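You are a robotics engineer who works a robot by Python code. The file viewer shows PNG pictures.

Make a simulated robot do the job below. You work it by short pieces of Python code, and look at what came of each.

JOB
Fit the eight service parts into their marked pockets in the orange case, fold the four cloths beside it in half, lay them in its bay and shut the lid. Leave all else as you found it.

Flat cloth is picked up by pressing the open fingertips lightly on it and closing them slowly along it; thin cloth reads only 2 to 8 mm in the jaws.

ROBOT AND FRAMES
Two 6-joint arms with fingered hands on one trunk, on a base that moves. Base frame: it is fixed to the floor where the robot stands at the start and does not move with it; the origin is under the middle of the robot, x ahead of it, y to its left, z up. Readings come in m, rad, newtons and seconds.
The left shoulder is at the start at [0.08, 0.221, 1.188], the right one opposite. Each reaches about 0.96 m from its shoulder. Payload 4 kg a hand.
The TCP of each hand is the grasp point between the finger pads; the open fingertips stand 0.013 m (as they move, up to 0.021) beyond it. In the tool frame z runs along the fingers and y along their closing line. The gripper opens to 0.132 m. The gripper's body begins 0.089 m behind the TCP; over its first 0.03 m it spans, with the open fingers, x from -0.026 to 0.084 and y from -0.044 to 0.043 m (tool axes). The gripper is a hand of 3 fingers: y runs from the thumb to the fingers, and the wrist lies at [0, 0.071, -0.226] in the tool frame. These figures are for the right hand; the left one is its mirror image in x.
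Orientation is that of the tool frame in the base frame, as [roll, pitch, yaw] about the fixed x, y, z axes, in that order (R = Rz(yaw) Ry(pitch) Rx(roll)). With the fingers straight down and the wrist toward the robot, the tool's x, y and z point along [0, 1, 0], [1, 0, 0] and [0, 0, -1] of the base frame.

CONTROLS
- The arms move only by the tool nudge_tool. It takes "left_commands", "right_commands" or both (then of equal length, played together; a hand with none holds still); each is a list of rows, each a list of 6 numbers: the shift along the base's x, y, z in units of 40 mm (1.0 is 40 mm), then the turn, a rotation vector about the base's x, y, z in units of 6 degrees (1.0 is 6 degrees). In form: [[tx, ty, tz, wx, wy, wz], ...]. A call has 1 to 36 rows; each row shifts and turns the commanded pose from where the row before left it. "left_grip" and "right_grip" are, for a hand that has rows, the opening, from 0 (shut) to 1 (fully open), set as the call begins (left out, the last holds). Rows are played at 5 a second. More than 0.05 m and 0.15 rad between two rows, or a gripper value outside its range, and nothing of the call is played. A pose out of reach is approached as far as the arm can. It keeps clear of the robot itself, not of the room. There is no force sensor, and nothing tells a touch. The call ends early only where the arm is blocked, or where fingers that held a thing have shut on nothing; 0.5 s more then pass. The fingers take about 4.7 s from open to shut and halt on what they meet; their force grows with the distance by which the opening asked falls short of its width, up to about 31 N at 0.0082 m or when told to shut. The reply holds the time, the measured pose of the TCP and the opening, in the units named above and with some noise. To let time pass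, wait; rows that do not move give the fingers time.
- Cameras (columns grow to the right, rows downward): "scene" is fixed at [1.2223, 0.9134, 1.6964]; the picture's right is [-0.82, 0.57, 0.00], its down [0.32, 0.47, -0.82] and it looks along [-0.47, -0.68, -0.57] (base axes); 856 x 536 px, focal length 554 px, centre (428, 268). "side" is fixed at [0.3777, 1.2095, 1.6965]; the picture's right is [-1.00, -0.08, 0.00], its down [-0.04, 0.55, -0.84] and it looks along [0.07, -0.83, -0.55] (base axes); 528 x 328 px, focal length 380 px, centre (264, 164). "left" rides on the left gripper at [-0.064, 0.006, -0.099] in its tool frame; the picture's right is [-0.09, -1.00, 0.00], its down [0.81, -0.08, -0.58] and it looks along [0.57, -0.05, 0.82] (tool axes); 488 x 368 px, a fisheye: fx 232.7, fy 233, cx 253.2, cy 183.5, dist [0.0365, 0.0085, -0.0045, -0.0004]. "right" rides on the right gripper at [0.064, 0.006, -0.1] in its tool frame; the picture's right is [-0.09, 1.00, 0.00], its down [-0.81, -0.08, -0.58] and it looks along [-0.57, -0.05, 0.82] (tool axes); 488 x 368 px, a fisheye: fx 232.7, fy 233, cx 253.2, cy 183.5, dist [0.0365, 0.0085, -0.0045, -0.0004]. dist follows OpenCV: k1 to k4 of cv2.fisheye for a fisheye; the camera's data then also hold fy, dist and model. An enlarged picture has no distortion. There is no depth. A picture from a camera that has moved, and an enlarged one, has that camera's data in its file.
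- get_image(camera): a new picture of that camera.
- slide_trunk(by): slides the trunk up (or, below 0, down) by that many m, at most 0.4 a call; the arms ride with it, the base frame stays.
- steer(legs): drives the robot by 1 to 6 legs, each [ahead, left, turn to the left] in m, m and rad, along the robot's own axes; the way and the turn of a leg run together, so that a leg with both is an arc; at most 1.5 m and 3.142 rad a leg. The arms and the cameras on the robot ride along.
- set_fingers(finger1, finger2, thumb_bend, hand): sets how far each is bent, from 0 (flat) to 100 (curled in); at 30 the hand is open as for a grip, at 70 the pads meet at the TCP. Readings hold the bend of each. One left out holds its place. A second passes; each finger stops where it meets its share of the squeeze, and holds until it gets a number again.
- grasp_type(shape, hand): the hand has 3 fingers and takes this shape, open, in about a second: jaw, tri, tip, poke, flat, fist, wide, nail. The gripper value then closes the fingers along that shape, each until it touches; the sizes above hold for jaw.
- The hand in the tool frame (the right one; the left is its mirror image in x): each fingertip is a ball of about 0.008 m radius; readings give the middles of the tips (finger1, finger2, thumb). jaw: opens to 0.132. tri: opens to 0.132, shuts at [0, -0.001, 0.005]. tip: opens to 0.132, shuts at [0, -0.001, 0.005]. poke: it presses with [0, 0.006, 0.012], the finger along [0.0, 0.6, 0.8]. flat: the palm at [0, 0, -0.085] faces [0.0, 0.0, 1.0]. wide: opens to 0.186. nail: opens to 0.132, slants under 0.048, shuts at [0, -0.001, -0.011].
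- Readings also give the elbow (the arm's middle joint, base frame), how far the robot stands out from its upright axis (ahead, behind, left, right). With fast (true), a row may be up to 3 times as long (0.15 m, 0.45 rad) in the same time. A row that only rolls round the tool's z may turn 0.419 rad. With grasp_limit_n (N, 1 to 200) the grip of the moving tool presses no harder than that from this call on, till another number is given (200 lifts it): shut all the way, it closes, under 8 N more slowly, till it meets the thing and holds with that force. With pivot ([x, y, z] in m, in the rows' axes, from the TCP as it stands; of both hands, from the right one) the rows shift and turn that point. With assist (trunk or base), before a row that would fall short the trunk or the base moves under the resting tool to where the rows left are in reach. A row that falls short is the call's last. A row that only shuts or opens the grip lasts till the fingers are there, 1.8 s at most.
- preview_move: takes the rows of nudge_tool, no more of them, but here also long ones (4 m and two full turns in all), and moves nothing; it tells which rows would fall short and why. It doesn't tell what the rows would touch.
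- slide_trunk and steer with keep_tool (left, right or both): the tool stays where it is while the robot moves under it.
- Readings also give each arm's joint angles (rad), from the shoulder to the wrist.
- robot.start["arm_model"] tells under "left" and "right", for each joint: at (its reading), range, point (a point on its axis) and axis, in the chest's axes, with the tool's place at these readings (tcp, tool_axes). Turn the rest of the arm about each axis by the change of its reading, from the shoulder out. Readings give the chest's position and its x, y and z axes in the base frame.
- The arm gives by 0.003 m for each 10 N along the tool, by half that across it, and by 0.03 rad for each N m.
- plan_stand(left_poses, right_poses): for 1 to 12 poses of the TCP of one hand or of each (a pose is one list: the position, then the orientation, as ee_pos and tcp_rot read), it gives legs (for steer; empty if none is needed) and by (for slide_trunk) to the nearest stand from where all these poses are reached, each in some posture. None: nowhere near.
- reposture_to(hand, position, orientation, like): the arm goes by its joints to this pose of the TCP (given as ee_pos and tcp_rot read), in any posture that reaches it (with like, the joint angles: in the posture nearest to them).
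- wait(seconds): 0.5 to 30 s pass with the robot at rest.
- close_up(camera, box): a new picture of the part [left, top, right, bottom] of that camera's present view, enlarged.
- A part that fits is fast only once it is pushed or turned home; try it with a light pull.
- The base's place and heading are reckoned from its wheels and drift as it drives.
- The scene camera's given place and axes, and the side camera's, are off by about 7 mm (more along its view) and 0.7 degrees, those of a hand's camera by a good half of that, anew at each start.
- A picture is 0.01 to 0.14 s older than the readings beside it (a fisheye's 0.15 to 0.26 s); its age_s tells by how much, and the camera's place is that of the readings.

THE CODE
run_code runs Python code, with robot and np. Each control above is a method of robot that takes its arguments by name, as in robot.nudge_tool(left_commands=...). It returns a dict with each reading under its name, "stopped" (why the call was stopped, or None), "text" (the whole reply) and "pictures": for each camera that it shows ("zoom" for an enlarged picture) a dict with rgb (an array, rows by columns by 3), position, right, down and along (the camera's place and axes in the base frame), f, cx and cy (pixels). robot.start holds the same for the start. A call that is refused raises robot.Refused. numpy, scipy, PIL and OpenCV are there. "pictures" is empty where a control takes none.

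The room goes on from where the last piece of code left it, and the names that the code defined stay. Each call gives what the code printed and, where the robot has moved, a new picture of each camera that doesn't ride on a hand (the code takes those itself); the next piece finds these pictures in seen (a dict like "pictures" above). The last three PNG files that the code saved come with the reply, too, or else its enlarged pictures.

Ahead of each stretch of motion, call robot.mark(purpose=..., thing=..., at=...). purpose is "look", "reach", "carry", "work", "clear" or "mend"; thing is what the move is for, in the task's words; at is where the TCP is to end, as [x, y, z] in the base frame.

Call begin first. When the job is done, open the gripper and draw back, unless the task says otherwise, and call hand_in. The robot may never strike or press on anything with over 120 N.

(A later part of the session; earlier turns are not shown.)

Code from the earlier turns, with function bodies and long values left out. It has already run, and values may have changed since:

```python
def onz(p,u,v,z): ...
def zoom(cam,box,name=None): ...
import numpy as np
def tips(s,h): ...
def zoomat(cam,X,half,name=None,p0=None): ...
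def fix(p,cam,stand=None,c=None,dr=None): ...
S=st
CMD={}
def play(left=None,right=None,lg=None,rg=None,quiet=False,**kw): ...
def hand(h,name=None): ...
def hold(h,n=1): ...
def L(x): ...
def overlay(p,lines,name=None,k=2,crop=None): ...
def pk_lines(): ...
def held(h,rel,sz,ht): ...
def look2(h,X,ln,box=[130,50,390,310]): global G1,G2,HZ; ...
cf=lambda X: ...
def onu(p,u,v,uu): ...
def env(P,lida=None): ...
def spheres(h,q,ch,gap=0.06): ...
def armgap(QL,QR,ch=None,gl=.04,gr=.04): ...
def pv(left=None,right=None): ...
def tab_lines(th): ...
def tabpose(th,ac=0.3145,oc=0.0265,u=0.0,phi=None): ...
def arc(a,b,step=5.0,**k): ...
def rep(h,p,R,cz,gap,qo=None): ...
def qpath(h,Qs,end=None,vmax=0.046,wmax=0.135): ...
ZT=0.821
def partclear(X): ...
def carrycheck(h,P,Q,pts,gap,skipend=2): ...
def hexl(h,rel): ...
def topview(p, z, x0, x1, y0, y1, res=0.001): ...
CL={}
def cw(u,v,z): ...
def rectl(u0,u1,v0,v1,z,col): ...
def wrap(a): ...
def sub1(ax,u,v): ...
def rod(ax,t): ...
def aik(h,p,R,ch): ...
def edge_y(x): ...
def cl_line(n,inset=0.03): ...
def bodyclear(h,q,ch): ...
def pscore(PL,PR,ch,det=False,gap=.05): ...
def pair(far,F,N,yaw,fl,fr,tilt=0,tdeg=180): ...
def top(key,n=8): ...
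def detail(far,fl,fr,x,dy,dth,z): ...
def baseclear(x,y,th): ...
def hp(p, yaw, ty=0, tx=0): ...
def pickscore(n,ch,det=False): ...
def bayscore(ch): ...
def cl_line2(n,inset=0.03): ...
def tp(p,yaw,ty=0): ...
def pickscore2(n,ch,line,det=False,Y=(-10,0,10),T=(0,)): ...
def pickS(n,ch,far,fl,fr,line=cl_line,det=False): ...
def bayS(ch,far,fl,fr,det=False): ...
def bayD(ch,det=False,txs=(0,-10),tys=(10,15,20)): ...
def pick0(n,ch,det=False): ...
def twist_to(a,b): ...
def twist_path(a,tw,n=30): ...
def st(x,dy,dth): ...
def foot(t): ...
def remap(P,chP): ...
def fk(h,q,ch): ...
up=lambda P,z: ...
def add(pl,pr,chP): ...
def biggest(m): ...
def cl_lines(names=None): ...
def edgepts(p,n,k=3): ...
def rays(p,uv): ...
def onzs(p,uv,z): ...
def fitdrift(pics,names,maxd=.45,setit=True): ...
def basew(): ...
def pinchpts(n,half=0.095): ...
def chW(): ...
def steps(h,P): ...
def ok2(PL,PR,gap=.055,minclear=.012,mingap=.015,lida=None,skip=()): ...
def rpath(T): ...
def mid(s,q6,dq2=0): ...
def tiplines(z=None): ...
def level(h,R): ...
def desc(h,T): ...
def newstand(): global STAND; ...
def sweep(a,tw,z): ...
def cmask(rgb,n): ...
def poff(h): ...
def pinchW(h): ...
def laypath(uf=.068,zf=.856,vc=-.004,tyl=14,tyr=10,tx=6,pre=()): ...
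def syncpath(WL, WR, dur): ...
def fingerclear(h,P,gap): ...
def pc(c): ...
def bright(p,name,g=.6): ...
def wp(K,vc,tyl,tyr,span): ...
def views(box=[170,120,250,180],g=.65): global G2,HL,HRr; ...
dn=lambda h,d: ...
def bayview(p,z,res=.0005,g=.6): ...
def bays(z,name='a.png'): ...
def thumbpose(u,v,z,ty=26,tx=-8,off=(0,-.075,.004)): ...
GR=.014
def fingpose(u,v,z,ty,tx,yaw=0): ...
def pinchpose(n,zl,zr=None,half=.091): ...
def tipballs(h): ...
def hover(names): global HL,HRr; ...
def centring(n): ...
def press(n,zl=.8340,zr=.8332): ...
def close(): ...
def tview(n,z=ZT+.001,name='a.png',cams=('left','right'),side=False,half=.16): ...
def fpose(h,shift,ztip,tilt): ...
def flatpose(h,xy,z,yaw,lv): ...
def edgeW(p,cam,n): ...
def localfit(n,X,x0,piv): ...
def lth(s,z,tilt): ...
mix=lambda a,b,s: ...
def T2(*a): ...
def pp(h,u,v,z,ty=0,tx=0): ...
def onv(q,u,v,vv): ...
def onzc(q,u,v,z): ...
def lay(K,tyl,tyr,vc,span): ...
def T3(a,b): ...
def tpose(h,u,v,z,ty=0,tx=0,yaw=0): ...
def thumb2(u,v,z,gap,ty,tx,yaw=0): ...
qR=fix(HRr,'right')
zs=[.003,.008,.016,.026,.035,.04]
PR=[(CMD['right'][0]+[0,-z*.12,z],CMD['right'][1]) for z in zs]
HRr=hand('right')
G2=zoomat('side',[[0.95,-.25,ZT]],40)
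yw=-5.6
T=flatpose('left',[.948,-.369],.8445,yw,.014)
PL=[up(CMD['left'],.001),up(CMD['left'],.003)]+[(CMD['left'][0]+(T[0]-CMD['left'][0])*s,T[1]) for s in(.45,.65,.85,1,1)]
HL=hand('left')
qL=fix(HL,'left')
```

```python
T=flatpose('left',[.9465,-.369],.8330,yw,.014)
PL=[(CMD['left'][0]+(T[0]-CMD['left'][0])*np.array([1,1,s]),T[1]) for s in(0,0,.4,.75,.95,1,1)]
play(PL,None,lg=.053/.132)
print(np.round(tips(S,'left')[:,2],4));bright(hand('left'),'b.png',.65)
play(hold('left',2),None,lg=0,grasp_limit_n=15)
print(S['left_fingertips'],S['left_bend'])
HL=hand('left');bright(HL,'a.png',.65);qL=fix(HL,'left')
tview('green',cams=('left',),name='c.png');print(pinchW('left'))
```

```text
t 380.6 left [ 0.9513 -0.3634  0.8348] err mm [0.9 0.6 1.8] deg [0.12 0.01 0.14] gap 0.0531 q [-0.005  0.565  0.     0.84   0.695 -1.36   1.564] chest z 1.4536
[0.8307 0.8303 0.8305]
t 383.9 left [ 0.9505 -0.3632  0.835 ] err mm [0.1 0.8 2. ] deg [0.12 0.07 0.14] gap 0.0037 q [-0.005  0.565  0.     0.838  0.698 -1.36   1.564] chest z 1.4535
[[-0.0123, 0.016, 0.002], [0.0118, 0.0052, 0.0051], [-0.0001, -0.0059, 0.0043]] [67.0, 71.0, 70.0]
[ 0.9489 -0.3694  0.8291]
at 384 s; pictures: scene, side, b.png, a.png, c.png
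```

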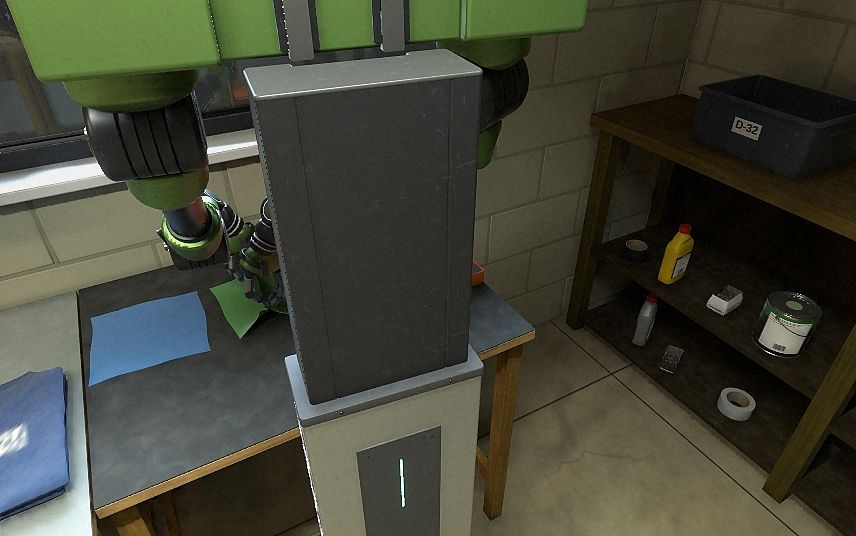

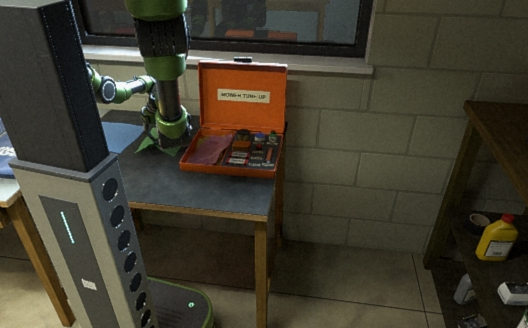

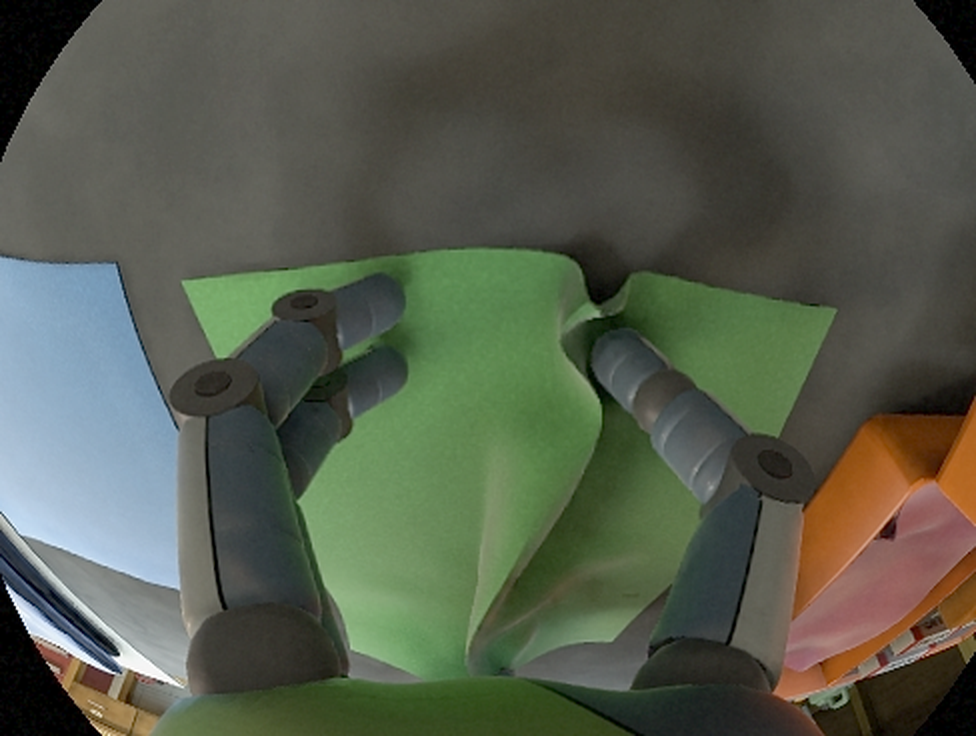

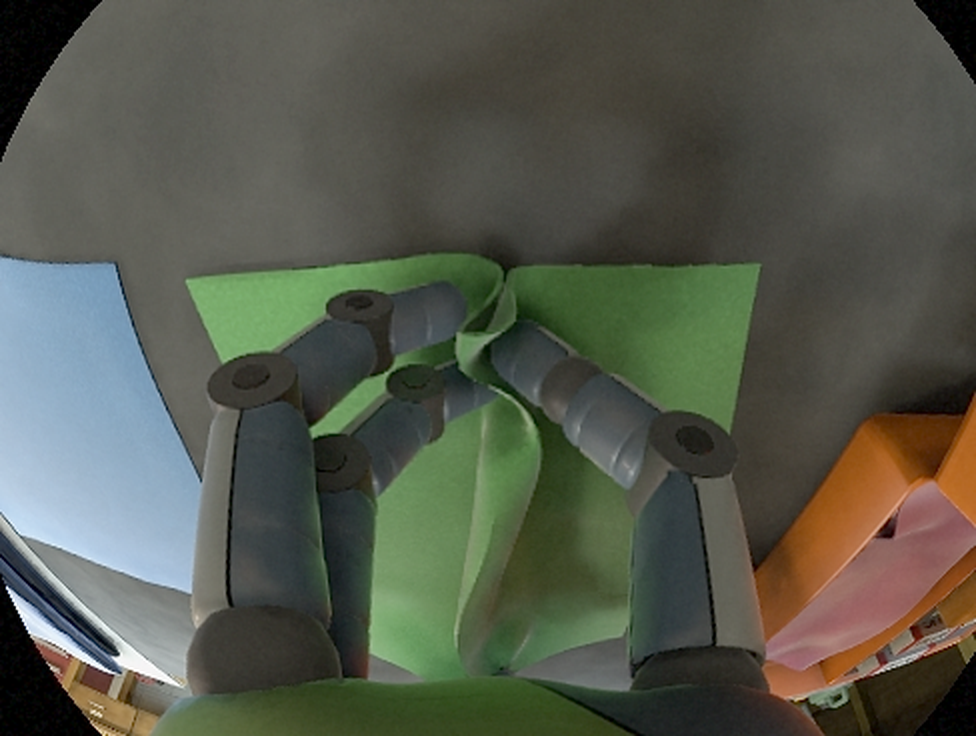

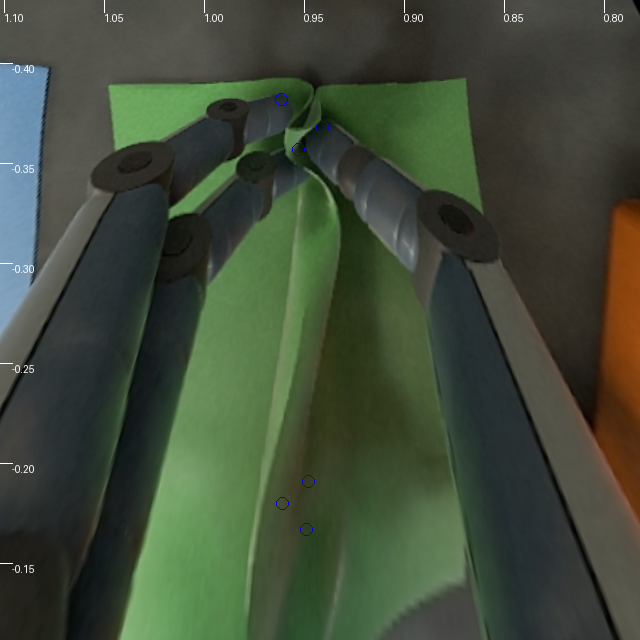

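```python
print(cf(pinchW('left')),cf(pinchW('right')))
a,b=cf(pinchW('left')),cf(pinchW('right'));span=.196;vc=.002
WL=[CMD['left'],pp('left',a[0],a[1],.865),pp('left',.345,-.165,.935,4),pp('left',.305,vc-span/2-.012,.96,11),pp('left',.255,vc-span/2,.95,13)]
WR=[CMD['right'],pp('right',b[0],a[1]+.192,.88),pp('right',.343,-.165+span,.937,1),pp('right',.305,vc+span/2-.012,.962,3),pp('right',.255,vc+span/2,.952,4)]
PL,PR=syncpath(WL,WR,[3,4,4,3])
print(np.round([np.linalg.norm(a[0]-b[0]) for a,b in zip(PL,PR)],3))
ok2(PL,PR,gap=.01,mingap=.012)
robot.mark(purpose='carry',thing='green cloth',at=L(PL[-1][0]))
play(PL,PR)
views();bright(zoom('left',[185,70,335,220]),'c.png',.6)
```

```text
[ 0.3527 -0.1737  0.8291] [0.3444 0.017  0.8688]
[0.194 0.193 0.192 0.193 0.193 0.194 0.196 0.196 0.196 0.195 0.195 0.195 0.195 0.195]
left 14 rows; ik err 0.0000; max dq 0.11; margin 0.44 j6 @8 {} end q [-0.25  0.25  0.    1.65  0.56 -1.42  1.94]
right 14 rows; ik err 0.0001; max dq 0.09; margin 0.37 j6 @13 {} end q [-0.48 -0.03  0.    2.02  0.63 -1.64  2.04]
arm gap (0.026, 'fore', 'palm', 8) body 0.107 steps [0.022 0.031] [0.022 0.009]
t 387.3 left [ 0.8606 -0.276   0.9549] err mm [0.7 1.3 1.1] deg [0.41 0.17 0.3 ] gap 0.0032 q [-0.251  0.244  0.     1.662  0.562 -1.433  1.95 ] chest z 1.4536
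t 387.3 right [ 0.8762 -0.0836  0.9555] err mm [-1.  -0.7 -0.1] deg [-0.01  0.02 -0.14] gap 0.0 q [-0.48  -0.038  0.     2.026  0.632 -1.639  2.04 ] chest z 1.4536
at 388 s; pictures: scene, side, a.png, b.png, c.png
```

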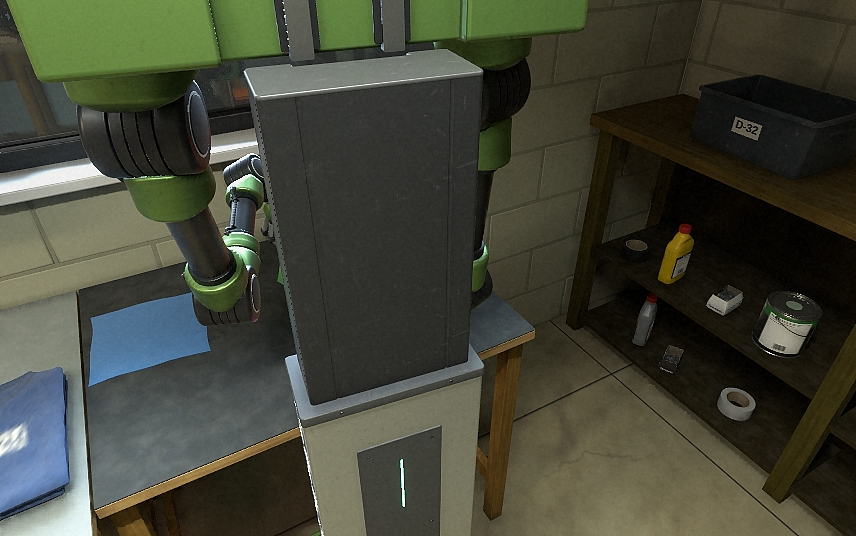

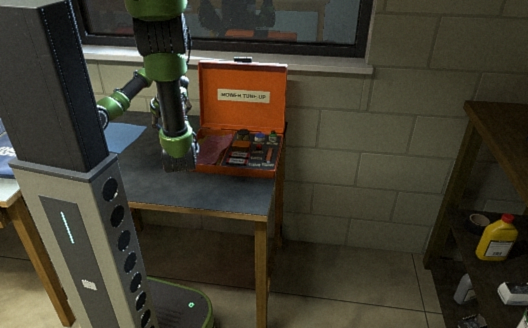

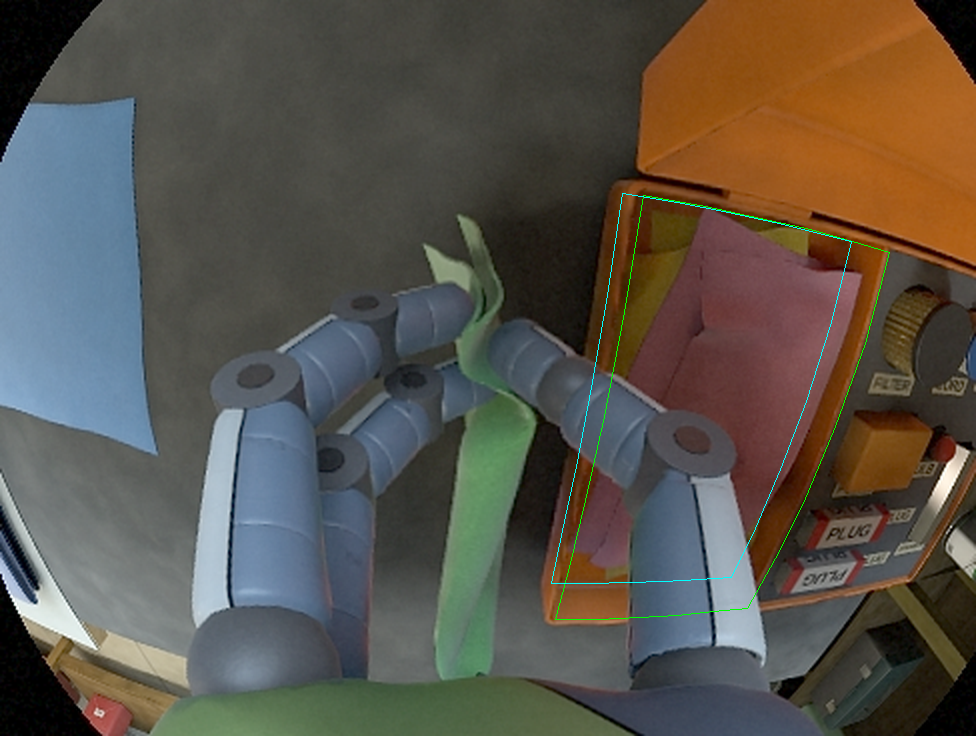

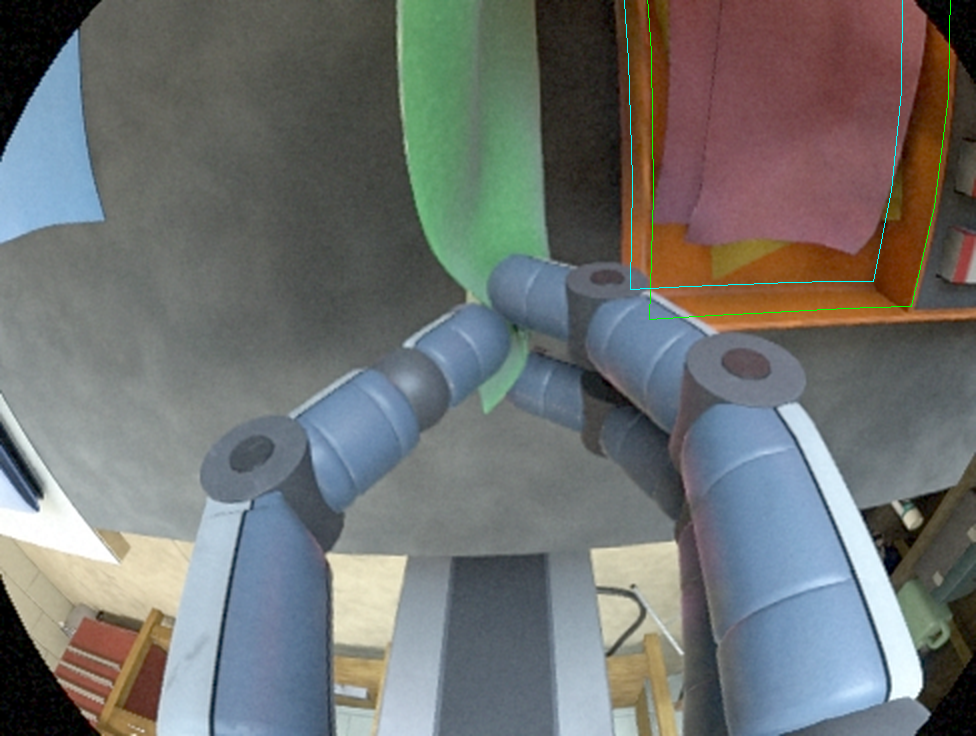

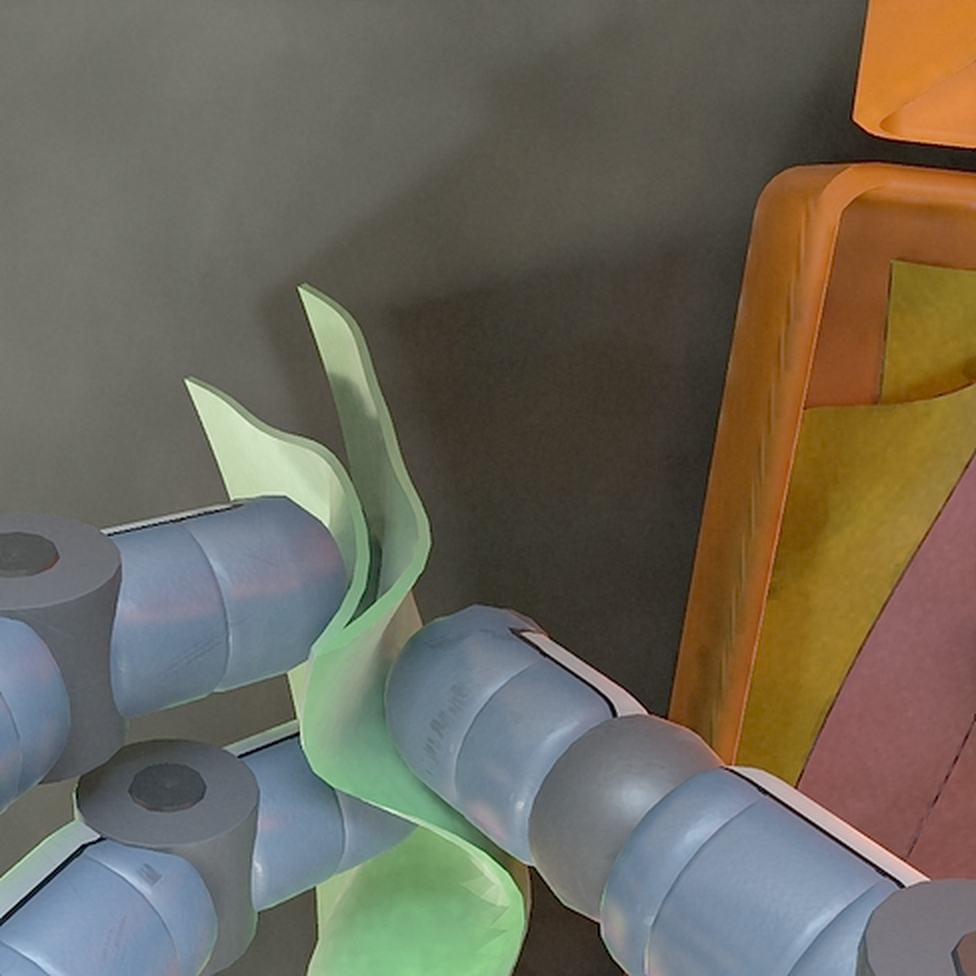

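```python
qL=fix(HL,'left');print(onzc(qL,460/2,215/2,.86),onzc(qL,424/2,244/2,.84))
vc=.005;span=.197
K=[(.228,.939,0,0,0),(.187,.929,1,0,0),(.152,.917,2,0,0),(.124,.9,3,0,0)]
WL,WR=lay(K,12,4,vc,span);PL,PR=syncpath(WL,WR,[2,3,3,3])
ok2(PL,PR,gap=.01,mingap=.012)
robot.mark(purpose='carry',thing='green cloth',at=L(PL[-1][0]))
play(PL,PR)
views();bays(.837,'c.png')
```

```text
[ 0.273 -0.124  0.86 ] [ 0.291 -0.107  0.84 ]
left 11 rows; ik err 0.0001; max dq 0.05; margin 0.60 j6 @0 {'lid': (0.023, 'cam', 8)} end q [-0.46  0.4   0.    1.27  0.56 -1.12  1.99]
right 11 rows; ik err 0.0001; max dq 0.05; margin 0.27 j6 @10 {} end q [-0.14 -0.13  0.    1.97  0.66 -1.74  1.69]
arm gap (0.043, 'palm', 'cam', 0) body 0.093 steps [0.018 0.009] [0.018 0.006]
t 391.1 left [ 0.7303 -0.2621  0.905 ] err mm [1.  1.5 1.3] deg [0.04 0.18 0.07] gap 0.0032 q [-0.461  0.389  0.     1.299  0.553 -1.126  1.998] chest z 1.4536
t 391.1 right [ 0.7473 -0.0688  0.9037] err mm [-0.2 -0.7  0.1] deg [-0.07  0.02  0.2 ] gap 0.0 q [-0.141 -0.131  0.     1.976  0.656 -1.735  1.688] chest z 1.4536
at 391 s; pictures: scene, side, a.png, b.png, c.png
```

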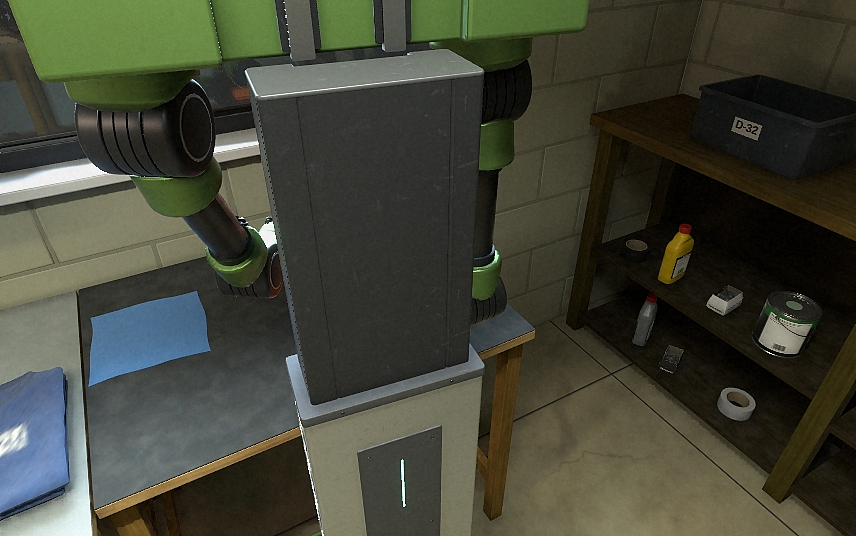

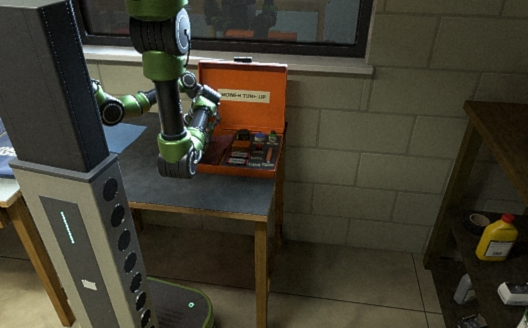

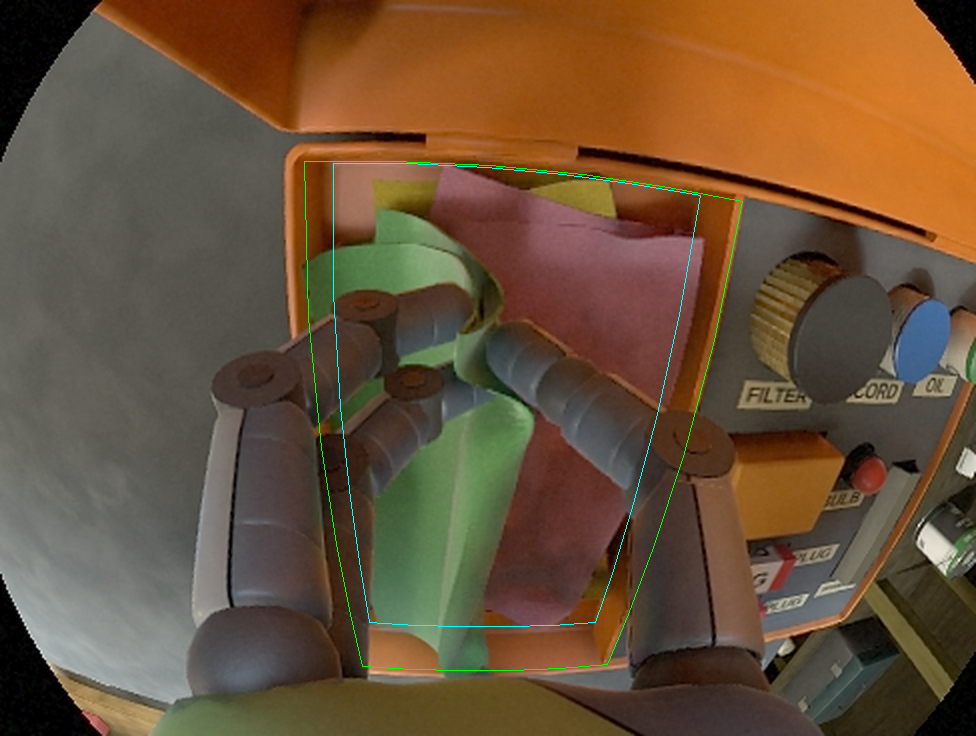

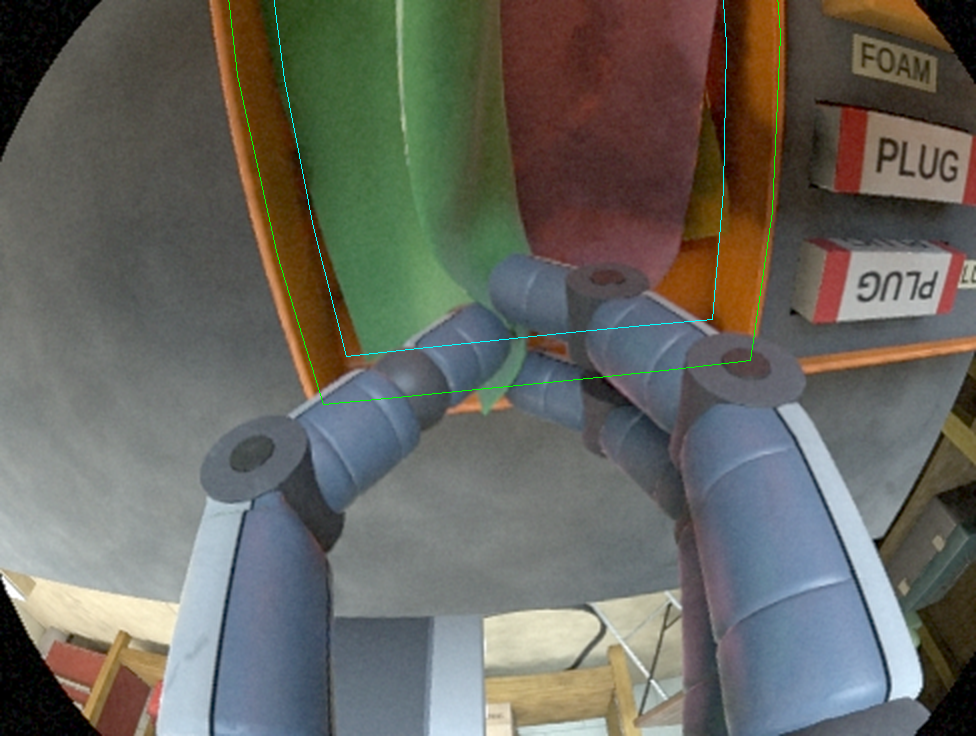

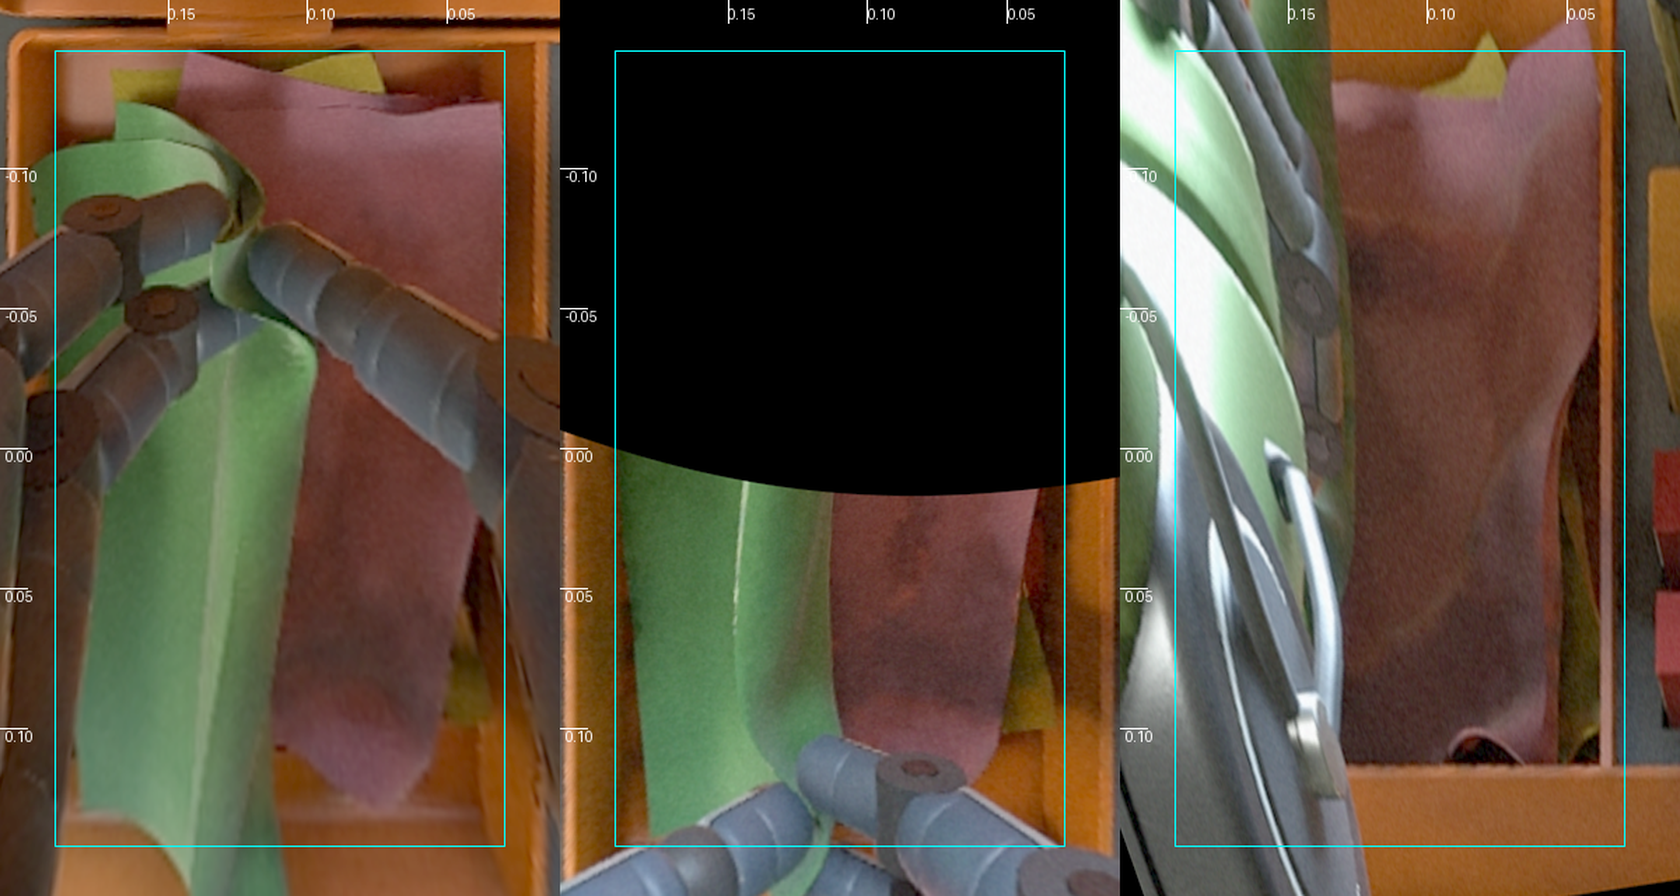

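```python
K=[(.101,.882,4,.001,0),(.083,.863,4,.001,0)]
WL,WR=lay(K,12,4,.001,.2);PL,PR=syncpath(WL,WR,[3,3])
ok2(PL,PR,gap=.03,mingap=.012,minclear=.005)
print(fingerclear('left',PL,.03),fingerclear('right',PR,.03))
robot.mark(purpose='carry',thing='green cloth',at=L(PL[-1][0]))
play(PL,PR)
views()
```

```text
left 6 rows; ik err 0.0001; max dq 0.06; margin 0.91 j6 @0 {'lid': (0.031, 'tip', 4)} end q [-0.51  0.5   0.    1.    0.61 -0.94  1.92]
right 6 rows; ik err 0.0001; max dq 0.03; margin 0.27 j6 @0 {} end q [-0.03 -0.12  0.    1.86  0.64 -1.72  1.54]
arm gap (0.045, 'palm', 'cam', 0) body 0.093 steps [0.012 0.006] [0.012 0.006]
(0.0197, 'divider', 5) (0.0157, 'divider', 5)
t 392.8 left [ 0.6902 -0.2643  0.8673] err mm [1.1 1.4 0.5] deg [ 0.01 -0.13  0.31] gap 0.0032 q [-0.511  0.483  0.     1.037  0.592 -0.953  1.937] chest z 1.4536
t 392.8 right [ 0.7059 -0.068   0.8659] err mm [-0.6 -0.9 -0.7] deg [-0.08 -0.18 -0.01] gap 0.0 q [-0.028 -0.129  0.     1.866  0.641 -1.716  1.534] chest z 1.4536
at 393 s; pictures: scene, side, a.png, b.png, c.png
```

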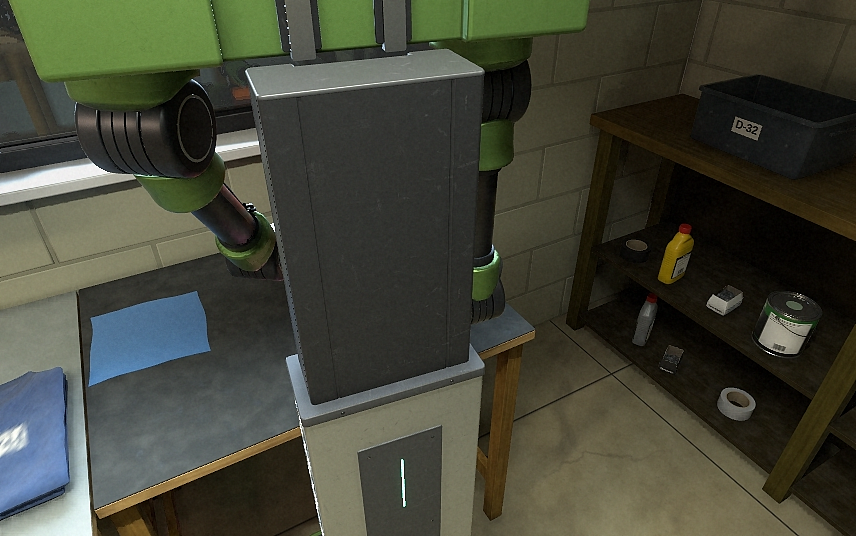

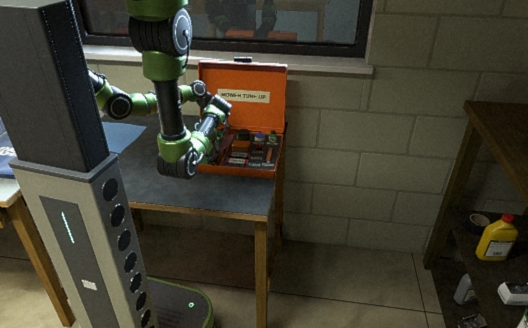

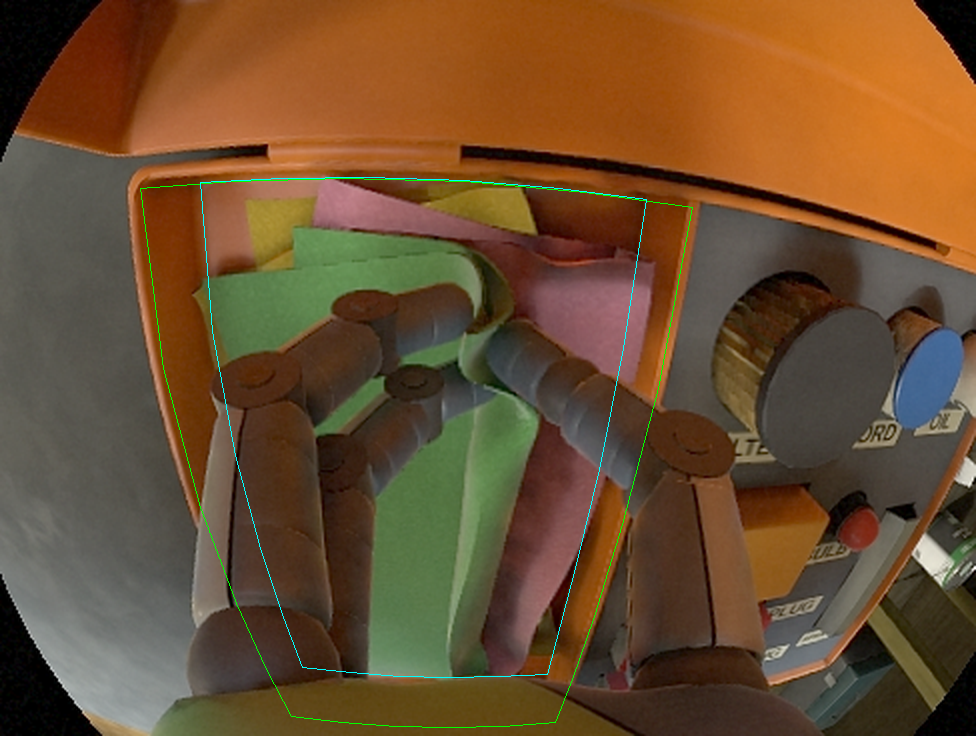

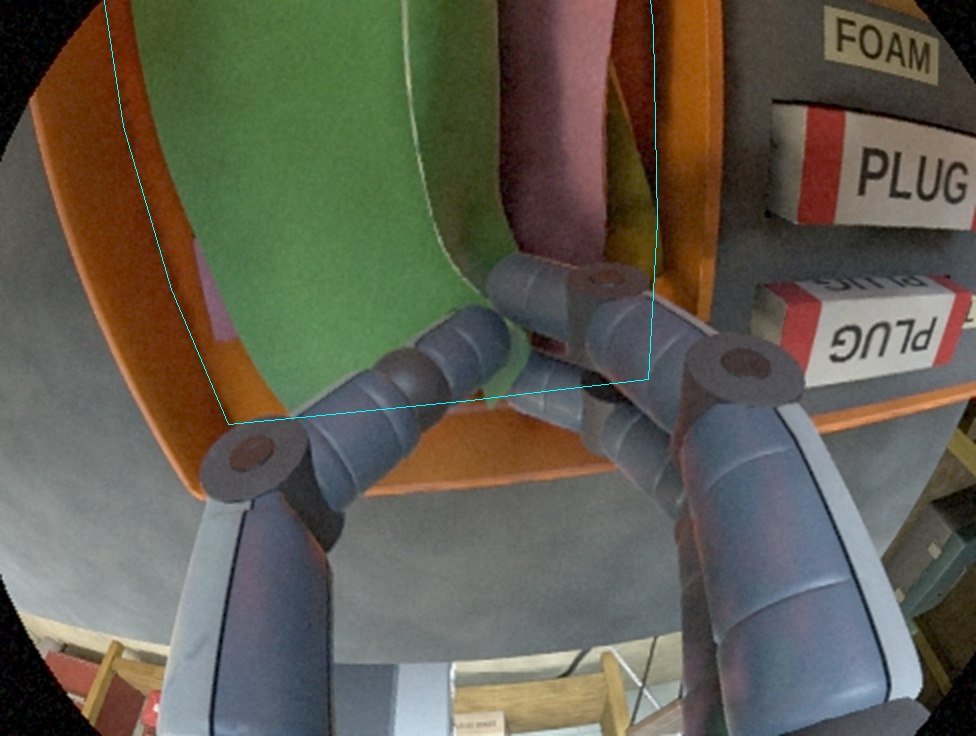

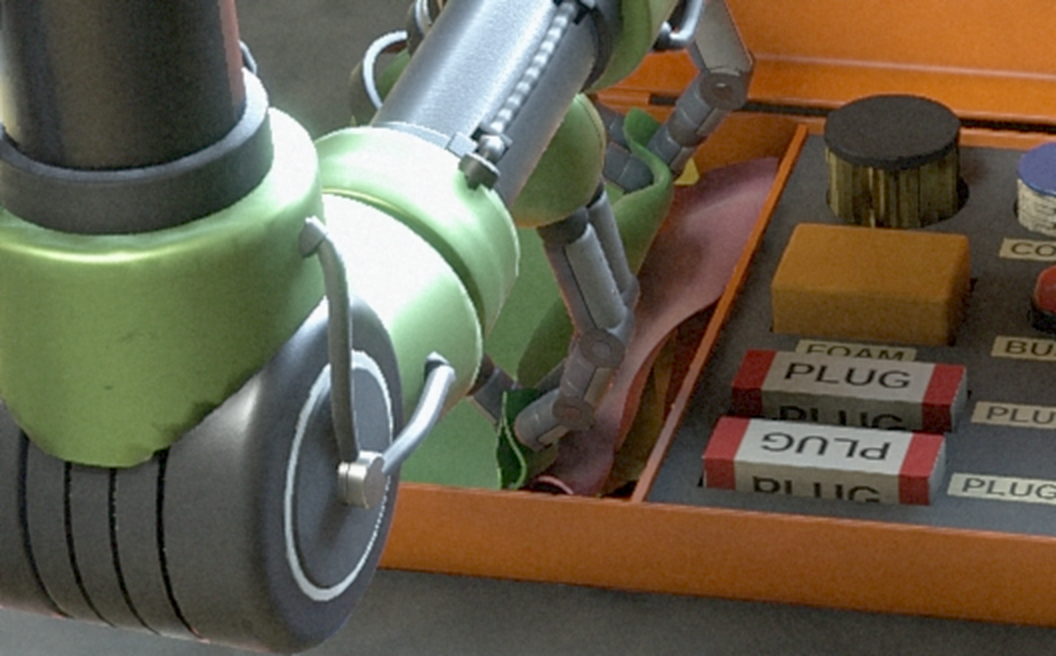

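```python
K=[(.083,.863,4,.001,0),(.074,.866,5,.001,0),(.066,.876,5,.001,0),(.078,.91,4,0,0),(.11,.945,2,0,0)]
WL,WR=lay(K,12,4,.001,.2);PL,PR=syncpath(WL,WR,[3,2,2,2,3])
ok2(PL,PR,gap=.028,mingap=.012,minclear=.005)
fl,fr=fingerclear('left',PL,.028),fingerclear('right',PR,.028);print(fl,fr);assert min(fl[0],fr[0])>.005
robot.mark(purpose='clear',thing='green cloth',at=L(PL[-1][0]))
play(PL,PR,lg=.028/.132,rg=.028/.132)
views();bays(.84,'c.png')
```

```text
left 12 rows; ik err 0.0001; max dq 0.08; margin 0.80 j6 @11 {'lid': (0.031, 'tip', 0)} end q [-0.48  0.45  0.    1.33  0.51 -1.21  2.07]
right 12 rows; ik err 0.0001; max dq 0.05; margin 0.14 j6 @11 {} end q [-0.09 -0.09  0.    2.06  0.7  -1.87  1.74]
arm gap (0.047, 'palm', 'cam', 0) body 0.093 steps [0.02  0.012] [0.02  0.012]
(0.0104, 'divider', 5) (0.0094, 'divider', 5)
t 396.4 left [ 0.7161 -0.2672  0.9496] err mm [1.3 0.7 0.9] deg [-0.1  -0.07 -0.1 ] gap 0.0292 q [-0.482  0.44   0.     1.353  0.501 -1.216  2.08 ] chest z 1.4536
t 396.4 right [ 0.7329 -0.0699  0.9481] err mm [-0.4 -0.5 -0.5] deg [-0.01 -0.02 -0.2 ] gap 0.0288 q [-0.086 -0.098  0.     2.073  0.702 -1.864  1.738] chest z 1.4536
at 396 s; pictures: scene, side, a.png, b.png, c.png
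```

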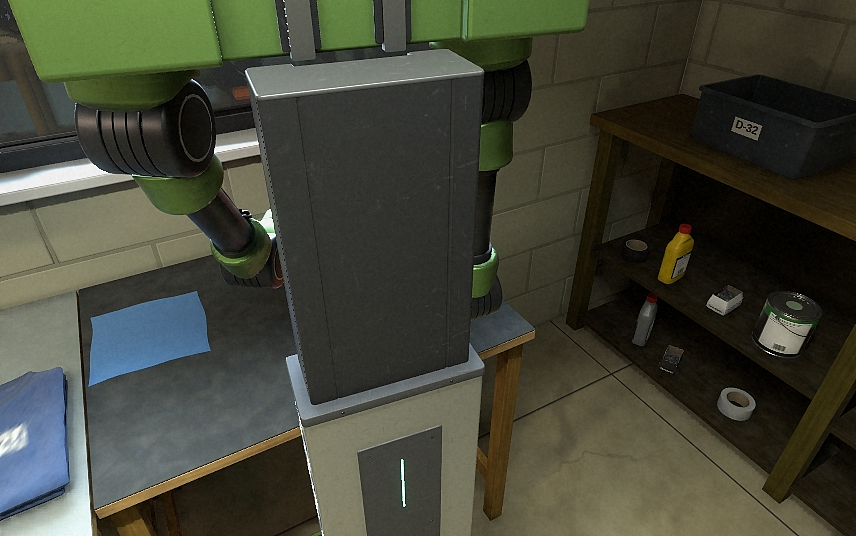

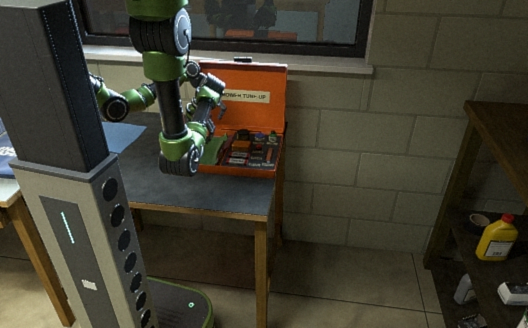

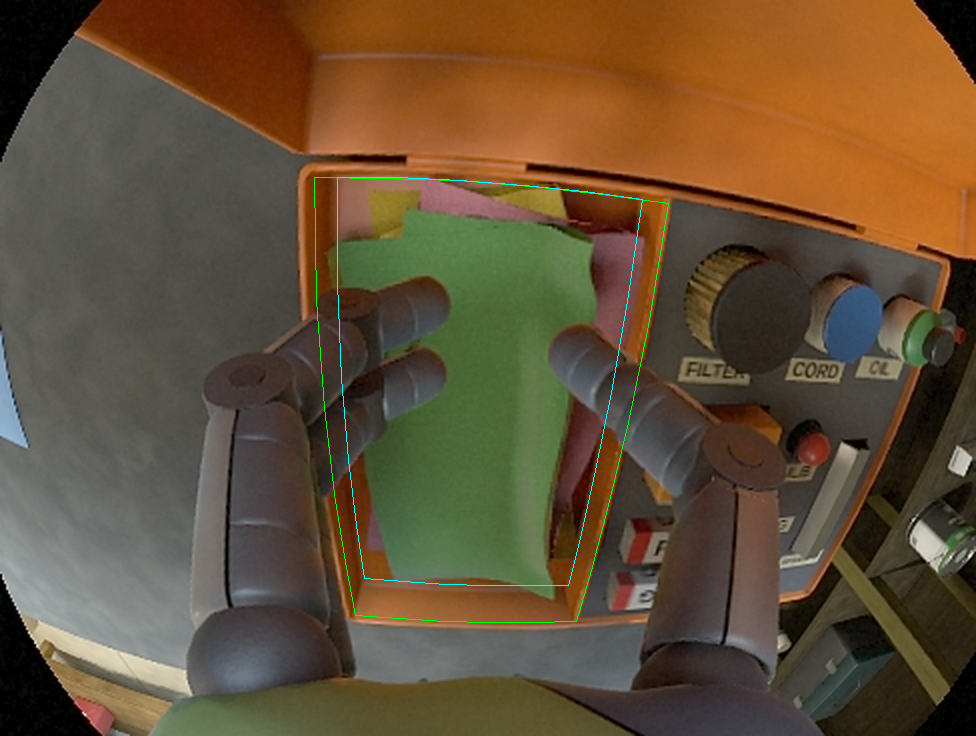

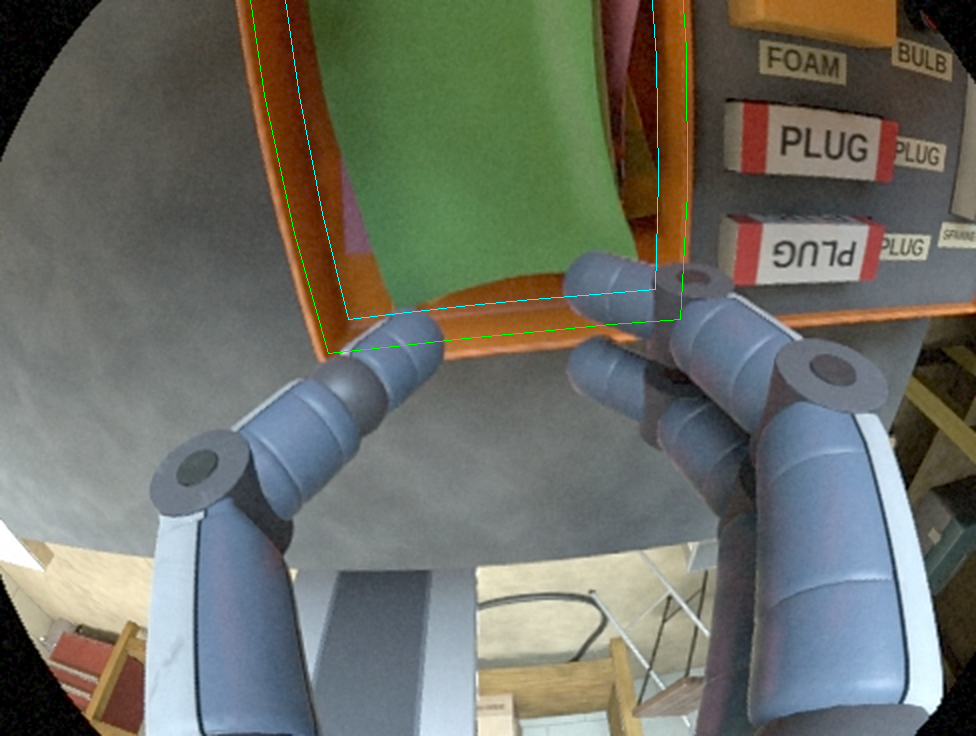

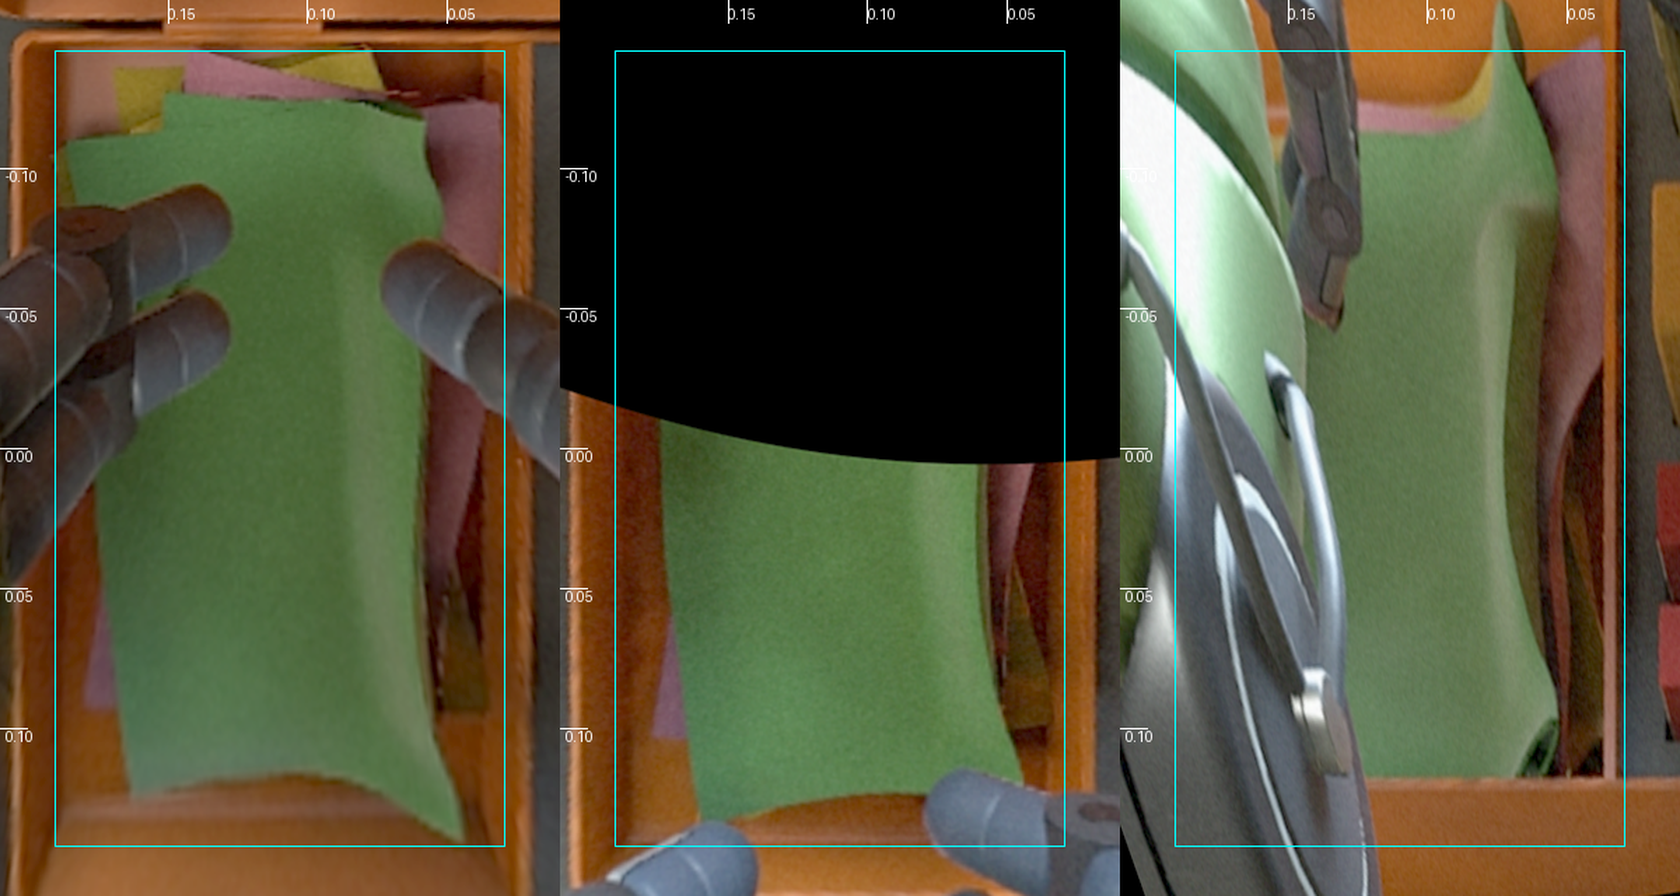

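```python
ZL=zoom('left',[155,75,325,165]);bright(ZL,'b.png',.5);qz=fix(ZL,'left')
ZS=zoom('side',[196,126,236,152]);bright(ZS,'a.png',.55);qs=fix(ZS,'side')
ZR=zoom('right',[160,40,350,190]);bright(ZR,'c.png',.6);qr=fix(ZR,'right')
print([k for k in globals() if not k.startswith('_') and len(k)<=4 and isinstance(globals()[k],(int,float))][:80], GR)
```

```text
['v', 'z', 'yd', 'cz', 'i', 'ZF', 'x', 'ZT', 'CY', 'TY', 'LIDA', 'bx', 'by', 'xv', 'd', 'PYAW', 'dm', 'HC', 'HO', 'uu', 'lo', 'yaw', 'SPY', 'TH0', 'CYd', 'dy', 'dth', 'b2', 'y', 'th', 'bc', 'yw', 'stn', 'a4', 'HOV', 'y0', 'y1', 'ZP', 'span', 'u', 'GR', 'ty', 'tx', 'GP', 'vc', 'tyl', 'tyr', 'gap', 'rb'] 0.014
at 396 s; pictures: b.png, a.png, c.png
```

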